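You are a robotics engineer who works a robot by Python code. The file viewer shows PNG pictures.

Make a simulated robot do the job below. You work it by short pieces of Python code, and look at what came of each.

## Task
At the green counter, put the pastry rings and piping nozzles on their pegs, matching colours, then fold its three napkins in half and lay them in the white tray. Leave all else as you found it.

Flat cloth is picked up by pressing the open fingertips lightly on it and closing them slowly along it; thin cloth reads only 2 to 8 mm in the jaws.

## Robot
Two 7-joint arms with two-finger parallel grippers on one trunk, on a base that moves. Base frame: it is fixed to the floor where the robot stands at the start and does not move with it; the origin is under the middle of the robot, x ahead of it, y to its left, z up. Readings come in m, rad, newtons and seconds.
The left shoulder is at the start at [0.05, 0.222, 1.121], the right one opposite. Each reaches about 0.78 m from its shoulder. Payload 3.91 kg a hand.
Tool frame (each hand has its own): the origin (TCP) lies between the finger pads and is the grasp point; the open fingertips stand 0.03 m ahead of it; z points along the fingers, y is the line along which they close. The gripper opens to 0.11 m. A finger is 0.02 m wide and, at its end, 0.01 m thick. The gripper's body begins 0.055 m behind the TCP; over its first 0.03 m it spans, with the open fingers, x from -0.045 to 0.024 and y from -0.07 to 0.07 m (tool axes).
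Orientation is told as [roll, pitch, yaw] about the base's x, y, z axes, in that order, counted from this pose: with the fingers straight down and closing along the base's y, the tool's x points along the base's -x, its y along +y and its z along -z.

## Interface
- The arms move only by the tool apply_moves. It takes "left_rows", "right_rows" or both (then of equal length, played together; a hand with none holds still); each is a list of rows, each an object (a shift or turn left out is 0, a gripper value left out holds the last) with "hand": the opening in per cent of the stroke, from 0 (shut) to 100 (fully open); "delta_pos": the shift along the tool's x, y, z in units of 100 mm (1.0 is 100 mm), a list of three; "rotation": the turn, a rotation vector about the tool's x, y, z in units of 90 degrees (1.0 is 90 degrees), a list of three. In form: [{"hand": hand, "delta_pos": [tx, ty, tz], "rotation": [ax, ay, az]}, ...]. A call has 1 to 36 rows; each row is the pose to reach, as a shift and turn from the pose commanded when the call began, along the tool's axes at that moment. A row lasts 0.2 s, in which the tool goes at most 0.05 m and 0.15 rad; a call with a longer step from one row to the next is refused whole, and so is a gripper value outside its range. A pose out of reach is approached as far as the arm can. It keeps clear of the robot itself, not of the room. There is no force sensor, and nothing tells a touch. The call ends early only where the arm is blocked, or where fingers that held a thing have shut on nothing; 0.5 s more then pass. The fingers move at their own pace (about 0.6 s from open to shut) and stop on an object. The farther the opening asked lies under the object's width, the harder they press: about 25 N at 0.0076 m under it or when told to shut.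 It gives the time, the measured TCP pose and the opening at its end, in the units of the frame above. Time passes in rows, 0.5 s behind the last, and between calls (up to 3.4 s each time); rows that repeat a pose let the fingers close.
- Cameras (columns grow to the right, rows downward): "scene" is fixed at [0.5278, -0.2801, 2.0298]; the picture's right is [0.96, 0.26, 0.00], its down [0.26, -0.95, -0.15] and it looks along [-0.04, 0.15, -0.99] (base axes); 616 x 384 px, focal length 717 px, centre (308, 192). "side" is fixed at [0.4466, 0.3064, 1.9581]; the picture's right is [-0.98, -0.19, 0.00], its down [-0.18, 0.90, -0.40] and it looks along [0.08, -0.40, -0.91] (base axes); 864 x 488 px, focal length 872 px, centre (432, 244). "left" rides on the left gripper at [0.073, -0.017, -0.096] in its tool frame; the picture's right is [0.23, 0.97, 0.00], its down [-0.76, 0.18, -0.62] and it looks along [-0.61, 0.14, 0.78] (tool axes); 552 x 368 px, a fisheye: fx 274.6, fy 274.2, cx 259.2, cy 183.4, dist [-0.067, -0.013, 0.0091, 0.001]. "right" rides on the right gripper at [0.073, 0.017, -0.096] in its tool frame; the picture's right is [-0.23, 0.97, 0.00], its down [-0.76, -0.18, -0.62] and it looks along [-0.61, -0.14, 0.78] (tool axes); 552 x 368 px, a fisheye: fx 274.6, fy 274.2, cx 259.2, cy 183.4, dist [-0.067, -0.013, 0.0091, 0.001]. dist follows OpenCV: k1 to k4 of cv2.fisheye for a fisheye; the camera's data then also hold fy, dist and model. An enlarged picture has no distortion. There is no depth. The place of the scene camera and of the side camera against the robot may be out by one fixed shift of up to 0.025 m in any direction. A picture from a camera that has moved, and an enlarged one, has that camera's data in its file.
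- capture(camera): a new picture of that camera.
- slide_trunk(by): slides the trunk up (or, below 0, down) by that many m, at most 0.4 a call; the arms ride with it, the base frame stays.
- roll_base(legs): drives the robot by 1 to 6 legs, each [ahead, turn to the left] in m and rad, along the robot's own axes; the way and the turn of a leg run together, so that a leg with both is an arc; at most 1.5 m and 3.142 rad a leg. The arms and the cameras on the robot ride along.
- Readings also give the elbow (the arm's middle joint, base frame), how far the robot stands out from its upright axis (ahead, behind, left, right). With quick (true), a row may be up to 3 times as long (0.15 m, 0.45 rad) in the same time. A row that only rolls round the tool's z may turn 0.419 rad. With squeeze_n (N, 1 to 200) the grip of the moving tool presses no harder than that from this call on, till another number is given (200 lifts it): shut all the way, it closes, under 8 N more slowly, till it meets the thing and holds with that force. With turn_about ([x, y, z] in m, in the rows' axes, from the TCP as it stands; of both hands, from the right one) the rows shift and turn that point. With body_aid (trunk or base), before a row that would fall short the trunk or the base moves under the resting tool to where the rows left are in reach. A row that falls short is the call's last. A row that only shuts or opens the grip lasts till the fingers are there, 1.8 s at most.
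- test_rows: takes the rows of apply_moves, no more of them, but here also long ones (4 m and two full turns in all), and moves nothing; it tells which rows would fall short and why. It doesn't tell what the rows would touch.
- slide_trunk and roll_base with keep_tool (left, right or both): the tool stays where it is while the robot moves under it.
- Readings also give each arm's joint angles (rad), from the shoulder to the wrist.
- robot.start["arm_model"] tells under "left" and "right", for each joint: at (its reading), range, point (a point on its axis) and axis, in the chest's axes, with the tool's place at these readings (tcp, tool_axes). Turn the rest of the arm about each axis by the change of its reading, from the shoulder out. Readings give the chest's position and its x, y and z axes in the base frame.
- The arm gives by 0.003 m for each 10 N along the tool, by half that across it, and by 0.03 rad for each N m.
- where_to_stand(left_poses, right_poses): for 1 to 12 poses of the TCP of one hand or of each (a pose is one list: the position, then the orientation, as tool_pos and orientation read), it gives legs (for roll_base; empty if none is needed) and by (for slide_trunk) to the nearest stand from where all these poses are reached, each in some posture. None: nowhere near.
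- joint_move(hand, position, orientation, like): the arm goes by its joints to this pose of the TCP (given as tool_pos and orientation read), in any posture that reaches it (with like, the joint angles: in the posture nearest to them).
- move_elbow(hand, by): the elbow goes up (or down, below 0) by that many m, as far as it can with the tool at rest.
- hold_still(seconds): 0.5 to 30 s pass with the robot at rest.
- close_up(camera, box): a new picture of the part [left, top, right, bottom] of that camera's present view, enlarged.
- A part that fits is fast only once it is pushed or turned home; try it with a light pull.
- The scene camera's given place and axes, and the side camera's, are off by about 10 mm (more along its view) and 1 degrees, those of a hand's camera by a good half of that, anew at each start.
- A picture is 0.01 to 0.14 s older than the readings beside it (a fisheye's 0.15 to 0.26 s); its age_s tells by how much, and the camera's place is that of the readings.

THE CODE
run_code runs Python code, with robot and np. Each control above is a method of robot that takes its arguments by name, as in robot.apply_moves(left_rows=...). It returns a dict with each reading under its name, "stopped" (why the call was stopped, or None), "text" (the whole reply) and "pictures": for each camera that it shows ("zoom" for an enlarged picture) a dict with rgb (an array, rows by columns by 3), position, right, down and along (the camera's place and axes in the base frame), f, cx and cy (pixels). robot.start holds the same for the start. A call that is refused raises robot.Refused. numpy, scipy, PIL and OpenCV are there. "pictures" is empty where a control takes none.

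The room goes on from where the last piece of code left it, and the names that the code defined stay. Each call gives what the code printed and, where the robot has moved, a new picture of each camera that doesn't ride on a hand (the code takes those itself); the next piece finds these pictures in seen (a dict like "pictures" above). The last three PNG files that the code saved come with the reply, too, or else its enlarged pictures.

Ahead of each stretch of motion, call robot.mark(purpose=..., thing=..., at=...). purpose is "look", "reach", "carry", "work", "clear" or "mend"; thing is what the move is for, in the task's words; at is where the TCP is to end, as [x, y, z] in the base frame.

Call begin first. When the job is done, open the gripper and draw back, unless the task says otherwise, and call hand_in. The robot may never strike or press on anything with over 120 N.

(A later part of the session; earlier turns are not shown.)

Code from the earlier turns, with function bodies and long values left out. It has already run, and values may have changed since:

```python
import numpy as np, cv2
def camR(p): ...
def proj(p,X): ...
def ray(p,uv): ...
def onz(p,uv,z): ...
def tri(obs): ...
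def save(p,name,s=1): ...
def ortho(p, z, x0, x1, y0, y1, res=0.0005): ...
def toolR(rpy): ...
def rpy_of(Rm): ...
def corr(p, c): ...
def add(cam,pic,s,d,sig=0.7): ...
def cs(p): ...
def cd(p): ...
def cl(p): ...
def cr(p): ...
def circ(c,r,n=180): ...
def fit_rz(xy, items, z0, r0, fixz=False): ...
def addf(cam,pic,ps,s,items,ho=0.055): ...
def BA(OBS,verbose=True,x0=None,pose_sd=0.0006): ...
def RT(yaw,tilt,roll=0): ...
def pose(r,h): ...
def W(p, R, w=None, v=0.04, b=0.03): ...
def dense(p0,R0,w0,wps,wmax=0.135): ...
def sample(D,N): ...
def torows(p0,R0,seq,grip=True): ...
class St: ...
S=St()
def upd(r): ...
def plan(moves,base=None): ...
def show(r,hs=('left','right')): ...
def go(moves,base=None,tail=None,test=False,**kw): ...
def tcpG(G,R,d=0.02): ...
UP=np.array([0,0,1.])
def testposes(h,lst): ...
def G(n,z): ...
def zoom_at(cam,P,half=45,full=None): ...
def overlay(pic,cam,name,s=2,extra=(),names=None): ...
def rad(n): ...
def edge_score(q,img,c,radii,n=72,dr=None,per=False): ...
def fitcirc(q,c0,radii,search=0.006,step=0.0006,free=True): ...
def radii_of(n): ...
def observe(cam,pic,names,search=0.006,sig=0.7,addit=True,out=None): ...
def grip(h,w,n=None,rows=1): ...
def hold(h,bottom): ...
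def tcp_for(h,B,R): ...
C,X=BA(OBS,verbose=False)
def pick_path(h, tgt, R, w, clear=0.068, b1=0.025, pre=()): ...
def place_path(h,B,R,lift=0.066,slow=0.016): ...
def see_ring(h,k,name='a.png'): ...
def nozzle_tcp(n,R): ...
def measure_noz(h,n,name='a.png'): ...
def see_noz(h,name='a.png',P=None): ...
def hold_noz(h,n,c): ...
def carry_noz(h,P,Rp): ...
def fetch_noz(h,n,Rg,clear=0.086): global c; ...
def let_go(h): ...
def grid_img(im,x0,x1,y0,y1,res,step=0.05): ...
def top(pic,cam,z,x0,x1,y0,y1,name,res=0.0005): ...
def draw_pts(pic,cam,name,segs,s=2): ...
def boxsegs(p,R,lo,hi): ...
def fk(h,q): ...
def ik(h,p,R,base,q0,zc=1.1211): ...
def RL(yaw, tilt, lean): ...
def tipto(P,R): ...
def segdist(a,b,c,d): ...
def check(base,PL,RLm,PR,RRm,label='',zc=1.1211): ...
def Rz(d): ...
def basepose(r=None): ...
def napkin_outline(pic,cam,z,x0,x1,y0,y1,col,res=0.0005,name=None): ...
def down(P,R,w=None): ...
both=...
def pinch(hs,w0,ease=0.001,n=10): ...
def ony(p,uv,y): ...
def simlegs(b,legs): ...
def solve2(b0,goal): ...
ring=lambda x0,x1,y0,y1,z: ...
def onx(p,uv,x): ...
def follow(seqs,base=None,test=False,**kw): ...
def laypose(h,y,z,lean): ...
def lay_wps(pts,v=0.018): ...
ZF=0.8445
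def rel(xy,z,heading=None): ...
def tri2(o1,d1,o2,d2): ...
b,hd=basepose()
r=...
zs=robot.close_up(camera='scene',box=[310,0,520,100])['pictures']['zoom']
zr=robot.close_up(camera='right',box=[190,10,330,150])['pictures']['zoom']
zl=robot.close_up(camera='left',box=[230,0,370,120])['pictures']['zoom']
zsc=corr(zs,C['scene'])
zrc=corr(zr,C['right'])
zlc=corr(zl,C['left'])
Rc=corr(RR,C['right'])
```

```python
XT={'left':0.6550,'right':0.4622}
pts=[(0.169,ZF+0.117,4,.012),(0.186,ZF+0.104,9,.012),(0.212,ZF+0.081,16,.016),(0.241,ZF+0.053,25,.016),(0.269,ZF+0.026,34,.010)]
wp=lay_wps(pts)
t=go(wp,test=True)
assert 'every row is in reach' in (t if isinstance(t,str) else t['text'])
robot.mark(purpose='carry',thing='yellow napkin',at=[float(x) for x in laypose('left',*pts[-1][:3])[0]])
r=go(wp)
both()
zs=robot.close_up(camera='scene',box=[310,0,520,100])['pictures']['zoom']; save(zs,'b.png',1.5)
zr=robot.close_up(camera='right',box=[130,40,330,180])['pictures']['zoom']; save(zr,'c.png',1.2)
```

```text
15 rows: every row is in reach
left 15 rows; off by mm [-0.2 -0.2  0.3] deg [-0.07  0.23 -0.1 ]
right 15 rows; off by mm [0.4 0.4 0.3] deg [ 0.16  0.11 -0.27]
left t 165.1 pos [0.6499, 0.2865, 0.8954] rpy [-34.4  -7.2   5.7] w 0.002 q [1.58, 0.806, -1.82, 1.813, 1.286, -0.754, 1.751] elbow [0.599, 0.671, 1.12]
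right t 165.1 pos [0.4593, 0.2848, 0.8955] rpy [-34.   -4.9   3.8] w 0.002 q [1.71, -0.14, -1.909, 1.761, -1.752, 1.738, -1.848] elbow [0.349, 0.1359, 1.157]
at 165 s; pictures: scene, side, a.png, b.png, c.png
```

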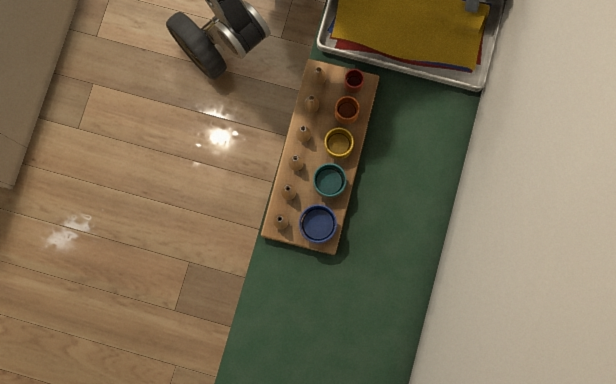

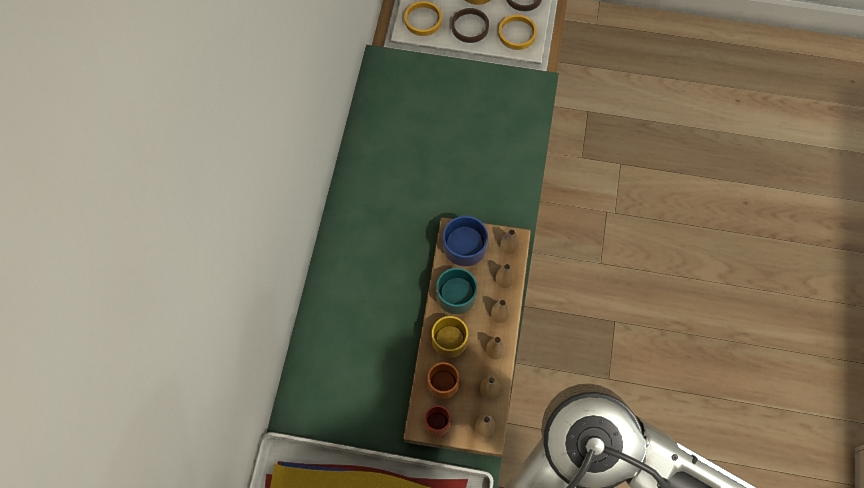

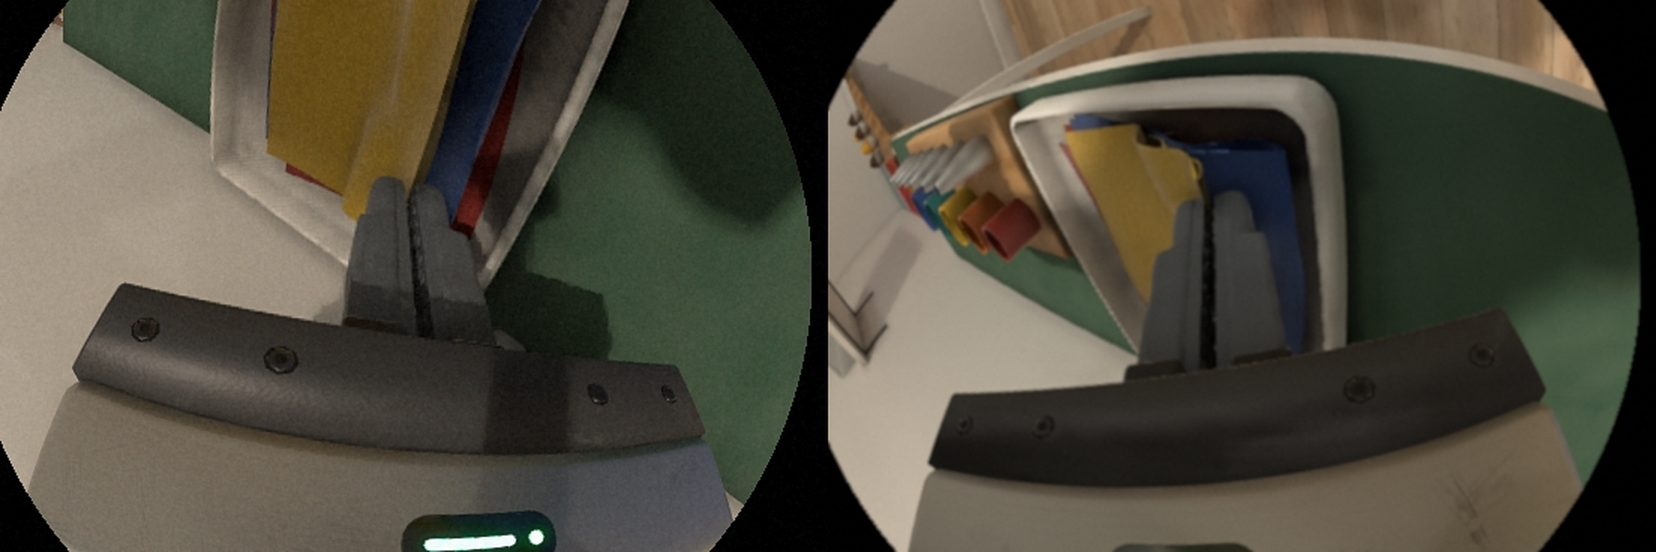

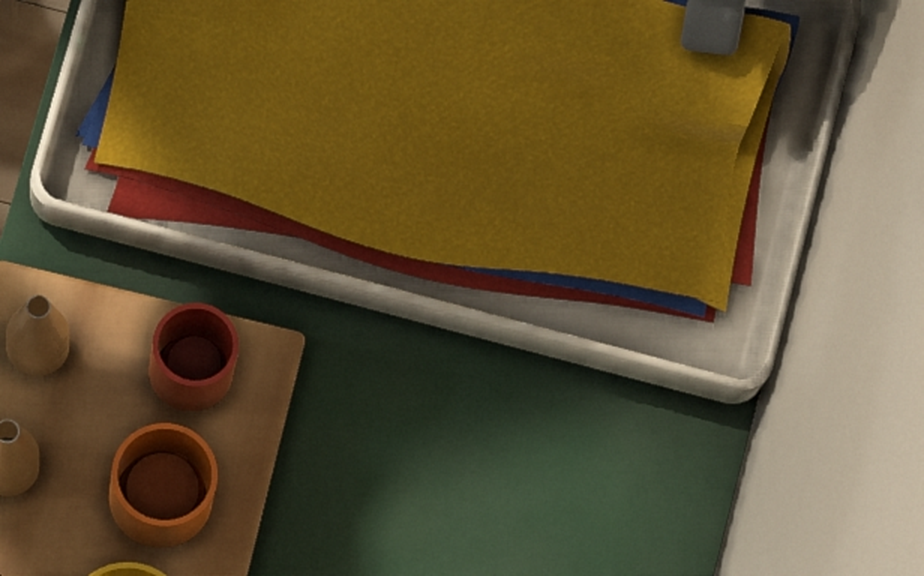

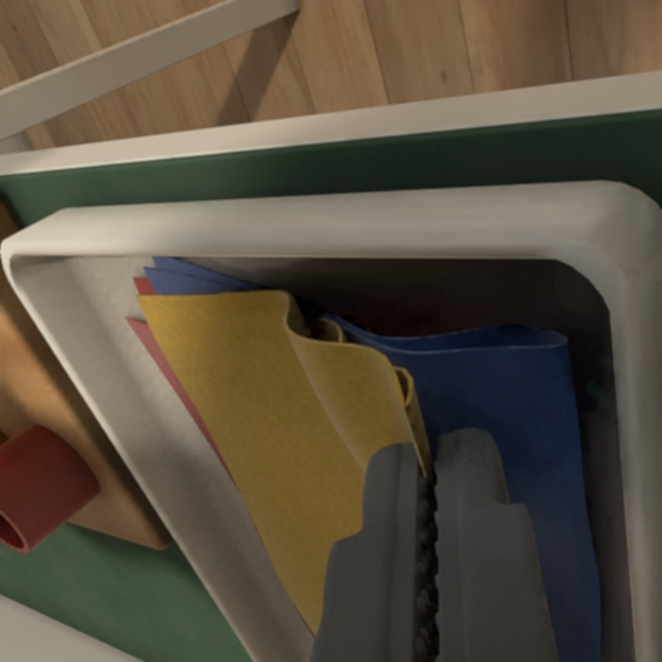

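```python
wp={'left':[W(*laypose('left',0.2715,ZF+0.025,34.5),v=0.006)],'right':[W(*laypose('right',0.275,ZF+0.025,34.5),v=0.006)]}
robot.mark(purpose='carry',thing='yellow napkin',at=[float(x) for x in wp['left'][0]['p']])
r=go(wp,base=dict(S.cmd))
END={'left':np.array([0.585,0.33,1.04]),'right':np.array([0.385,0.30,1.04])}
robot.mark(purpose='clear',thing='yellow napkin',at=[float(x) for x in END['left']])
r=robot.apply_moves(left_rows=[{'hand':0.014/0.11*100}],right_rows=[{'hand':0.014/0.11*100}]); upd(r); show(r,['left','right'])
for h in ('left','right'): S.cw[h]=0.014
wp={}
for h in ('left','right'):
    p0,R=S.cmd[h]
    wp[h]=[W(p0-R[:,2]*0.028,R,0.018,v=.012,b=.012),W(p0-R[:,2]*0.045+UP*0.03,R,0.025,v=.03,b=0.02),W(END[h],RL(5,6,12),0.11,v=0.03)]
t=go(wp,test=True)
if 'every row is in reach' not in (t if isinstance(t,str) else t['text']): wp={h:wp[h][:2] for h in wp}
r=go(wp)
both()
zs=robot.close_up(camera='scene',box=[310,0,520,100])['pictures']['zoom']; save(zs,'b.png',1.5)
```

```text
left 2 rows; off by mm [-0.1  0.1 -0. ] deg [ 0.03  0.19 -0.03]
right 2 rows; off by mm [ 0.2  0.3 -0.3] deg [ 0.28 -0.14 -0.19]
left t 165.9 pos [0.65, 0.2895, 0.8939] rpy [-34.8  -7.2   5.8] w 0.002 q [1.574, 0.82, -1.82, 1.822, 1.276, -0.744, 1.751] elbow [0.598, 0.675, 1.118]
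right t 165.9 pos [0.4591, 0.291, 0.8938] rpy [-34.4  -5.1   3.9] w 0.002 q [1.705, -0.162, -1.913, 1.749, -1.751, 1.744, -1.838] elbow [0.352, 0.142, 1.155]
left t 166.5 pos [0.6502, 0.2895, 0.8941] rpy [-34.8  -7.2   5.8] w 0.014 q [1.574, 0.82, -1.82, 1.822, 1.278, -0.744, 1.751] elbow [0.598, 0.675, 1.119]
right t 166.5 pos [0.4592, 0.291, 0.8938] rpy [-34.5  -4.6   3.9] w 0.014 q [1.705, -0.166, -1.913, 1.742, -1.745, 1.747, -1.845] elbow [0.352, 0.143, 1.155]
9 rows: every row is in reach
left 9 rows; off by mm [-0.2  0.5 -0.2] deg [-0.12 -0.16 -0.08]
right 9 rows; off by mm [-0.9  0.4 -0.5] deg [-0.12 -0.16 -0.19]
left t 168.9 pos [0.5848, 0.3305, 1.0398] rpy [-12.2  -6.    6.2] w 0.1097 q [1.977, 0.724, -1.719, 1.916, 1.74, -1.408, 1.836] elbow [0.587, 0.656, 1.214]
right t 168.9 pos [0.3841, 0.3004, 1.0395] rpy [-12.2  -6.    6.1] w 0.11 q [2.011, 0.202, -1.538, 2.115, -1.306, 1.621, -1.892] elbow [0.277, 0.063, 1.25]
at 169 s; pictures: scene, side, a.png, b.png
```

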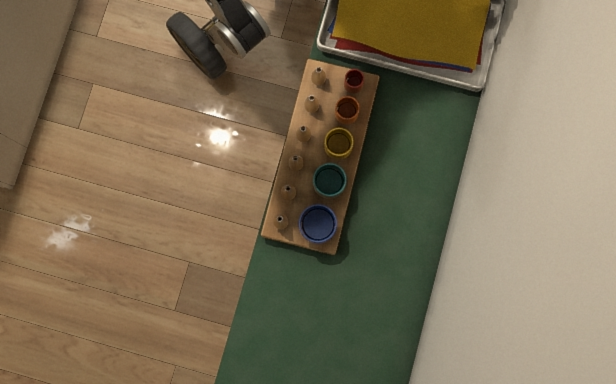

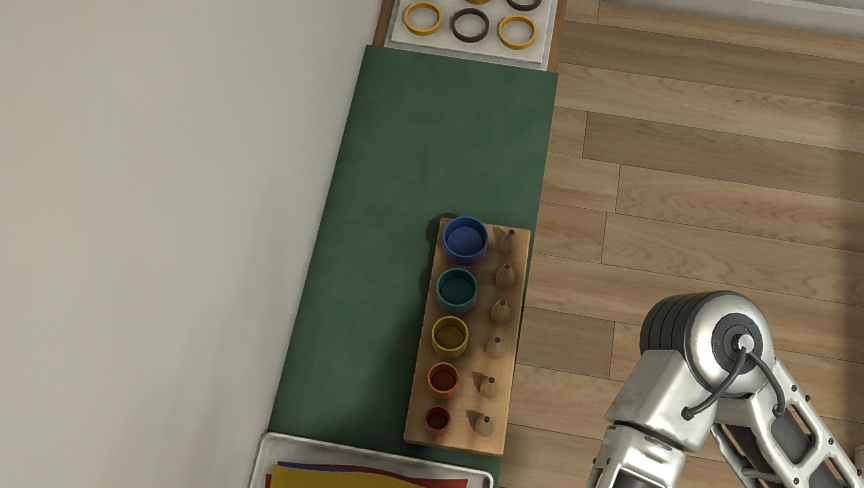

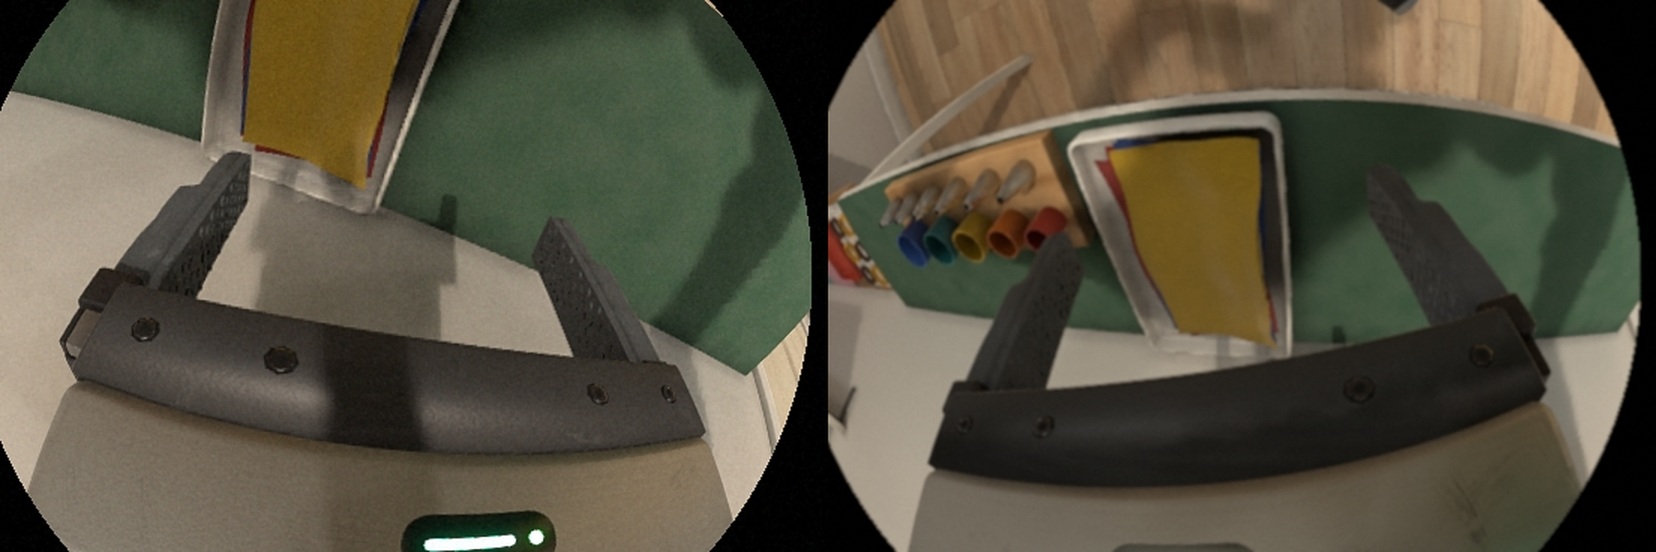

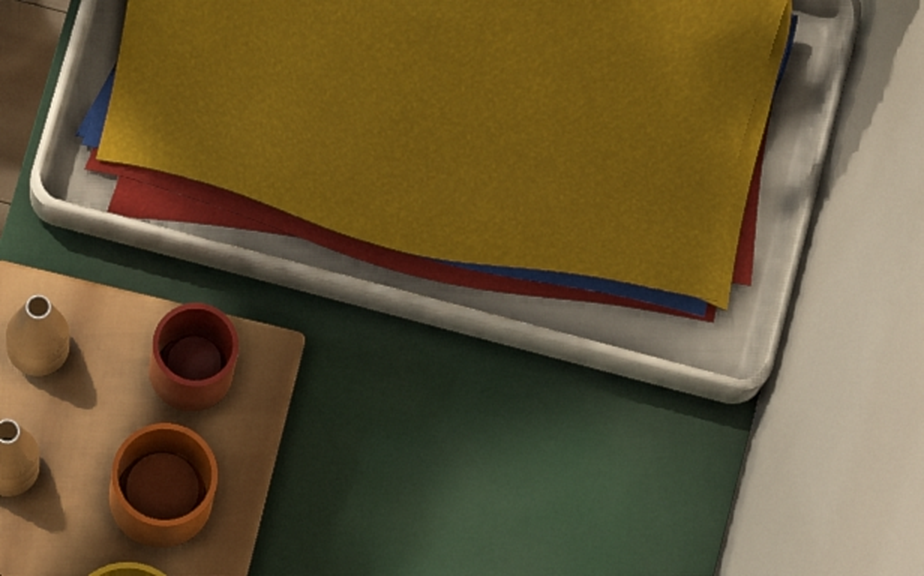

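```python
both()
zl=robot.close_up(camera='left',box=[110,0,330,150])['pictures']['zoom']; save(zl,'a.png',1.5)
zr=robot.close_up(camera='right',box=[160,70,320,245])['pictures']['zoom']; save(zr,'b.png',1.5)
zw=robot.close_up(camera='left',box=[490,140,545,260])['pictures']['zoom']
top(zw,'left',0.855,0.40,0.72,0.12,0.33,'c.png')
```

```text
at 169 s; pictures: a.png, b.png, c.png
```

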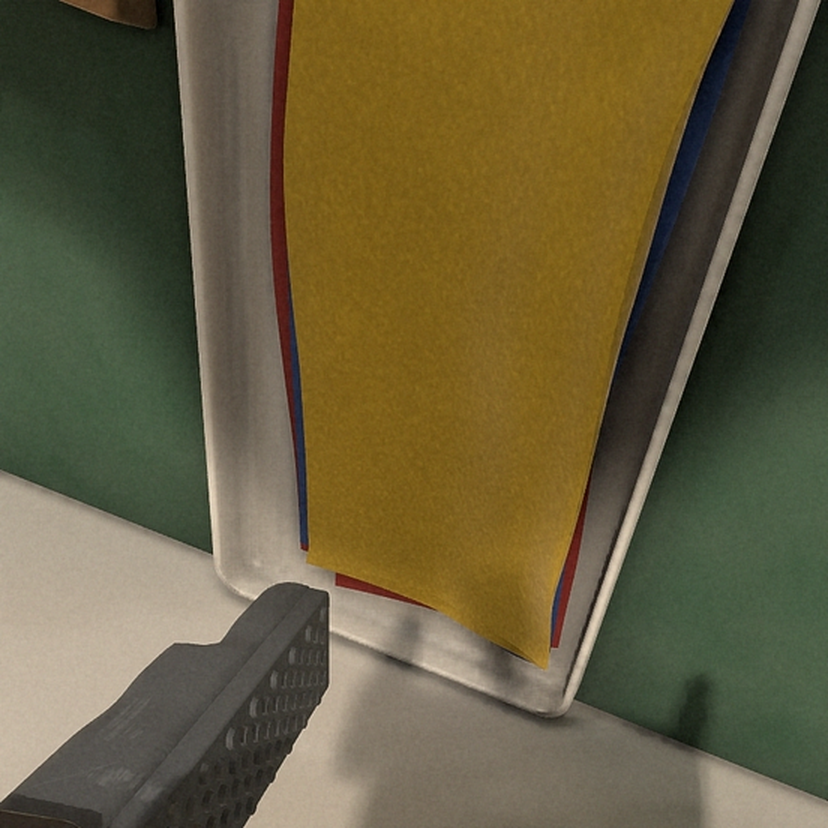

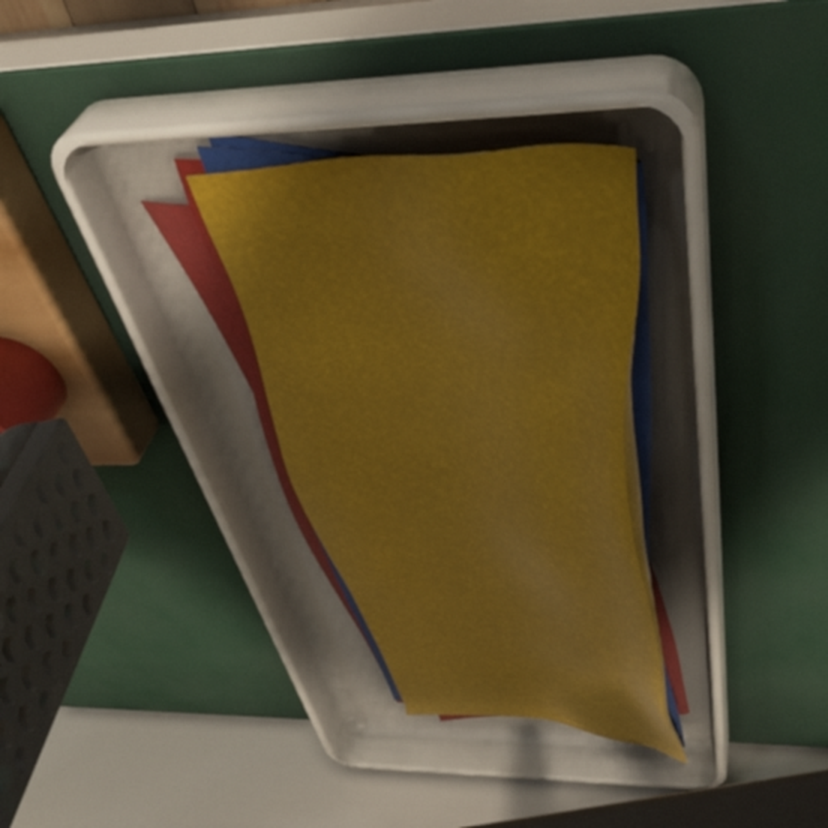

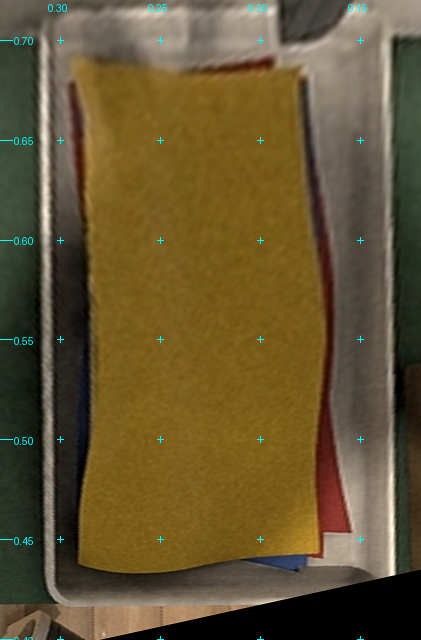

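```python
zlc=corr(zl,C['left']); zrc=corr(zr,C['right']); zwc=corr(zw,C['left'])
print('far fold',tri([(zlc,np.array([547,669])/1.5),(zrc,np.array([686,762])/1.5)]))
print('far hem',tri([(zlc,np.array([307,562])/1.5),(zrc,np.array([406,714])/1.5)]))
print('near fold',tri2(zwc['position'],np.array([0.4375,0.291,0.855])-zwc['position'],zrc['position'],ray(zrc,np.array([636,149])/1.5)))
zb=robot.close_up(camera='right',box=[25,90,185,190])['pictures']['zoom']; save(zb,'a.png',1.5)
sc=robot.capture(camera='scene')['pictures']['scene']; sd=robot.capture(camera='side')['pictures']['side']
s0=robot.start['pictures']
save(np.hstack([s0['scene']['rgb'],sc['rgb']]),'b.png',1.3)
save(np.hstack([s0['side']['rgb'],sd['rgb']]),'c.png',1)
```

```text
far fold (array([0.68061974, 0.29513096, 0.8697731 ]), [np.float64(0.000440471231039351), np.float64(0.00044047123103928976)])
far hem (array([0.69131748, 0.17478315, 0.84755331]), [np.float64(0.000584517169174105), np.float64(0.0005845171691741009)])
near fold (array([0.43724343, 0.29086673, 0.85402276]), np.float64(1.9024361389896747e-05))
at 169 s; pictures: a.png, b.png, c.png
```

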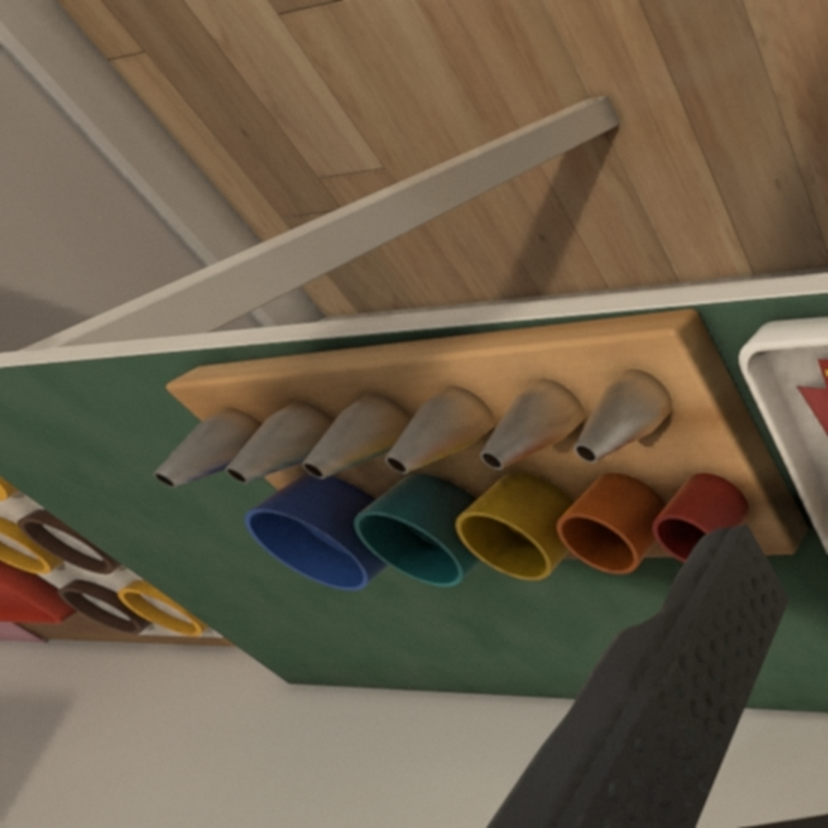

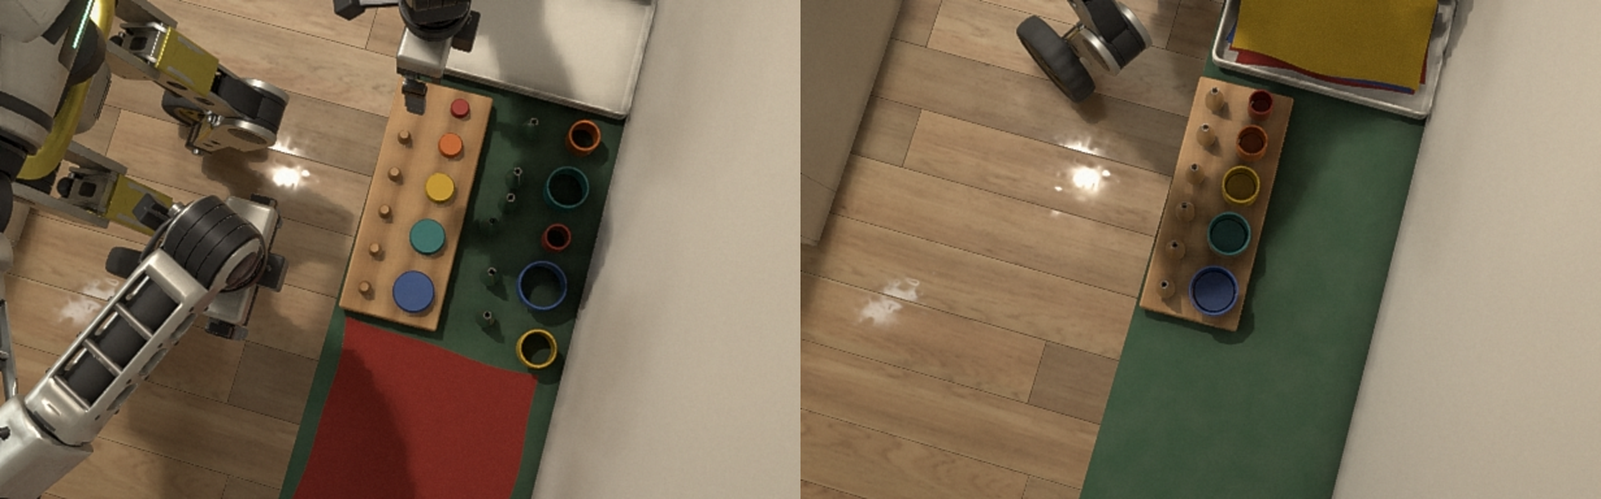

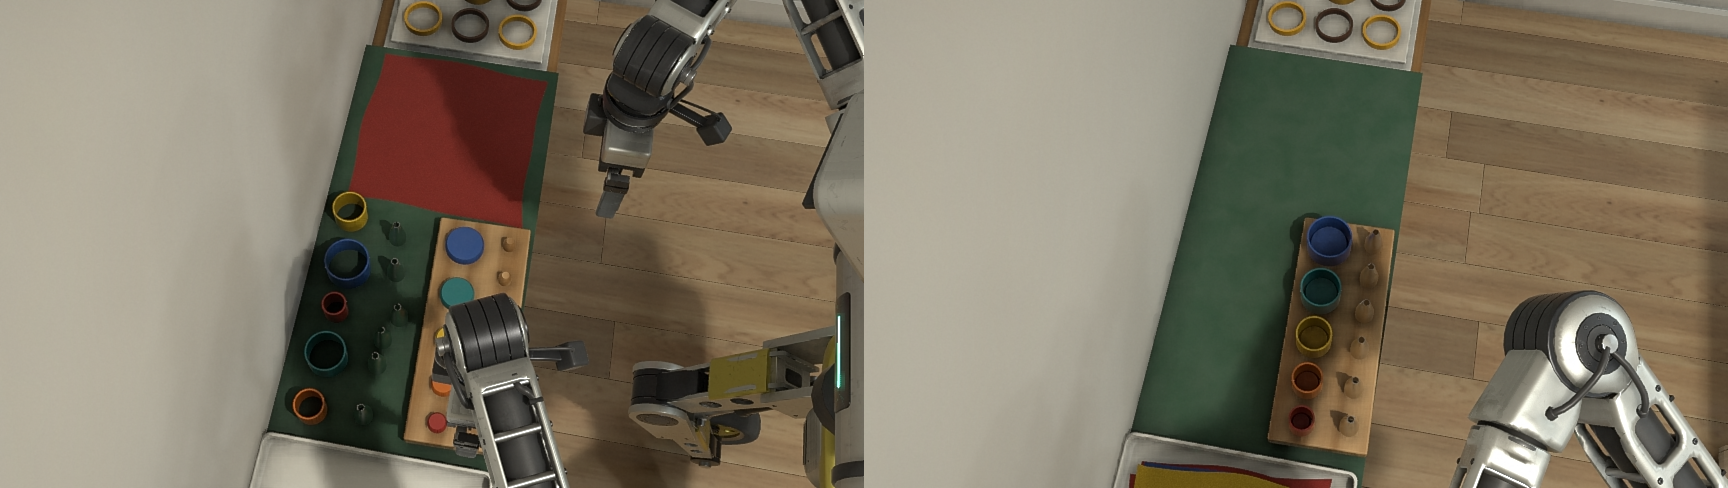

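Request:
hand_in()

```text
Handed in.
```

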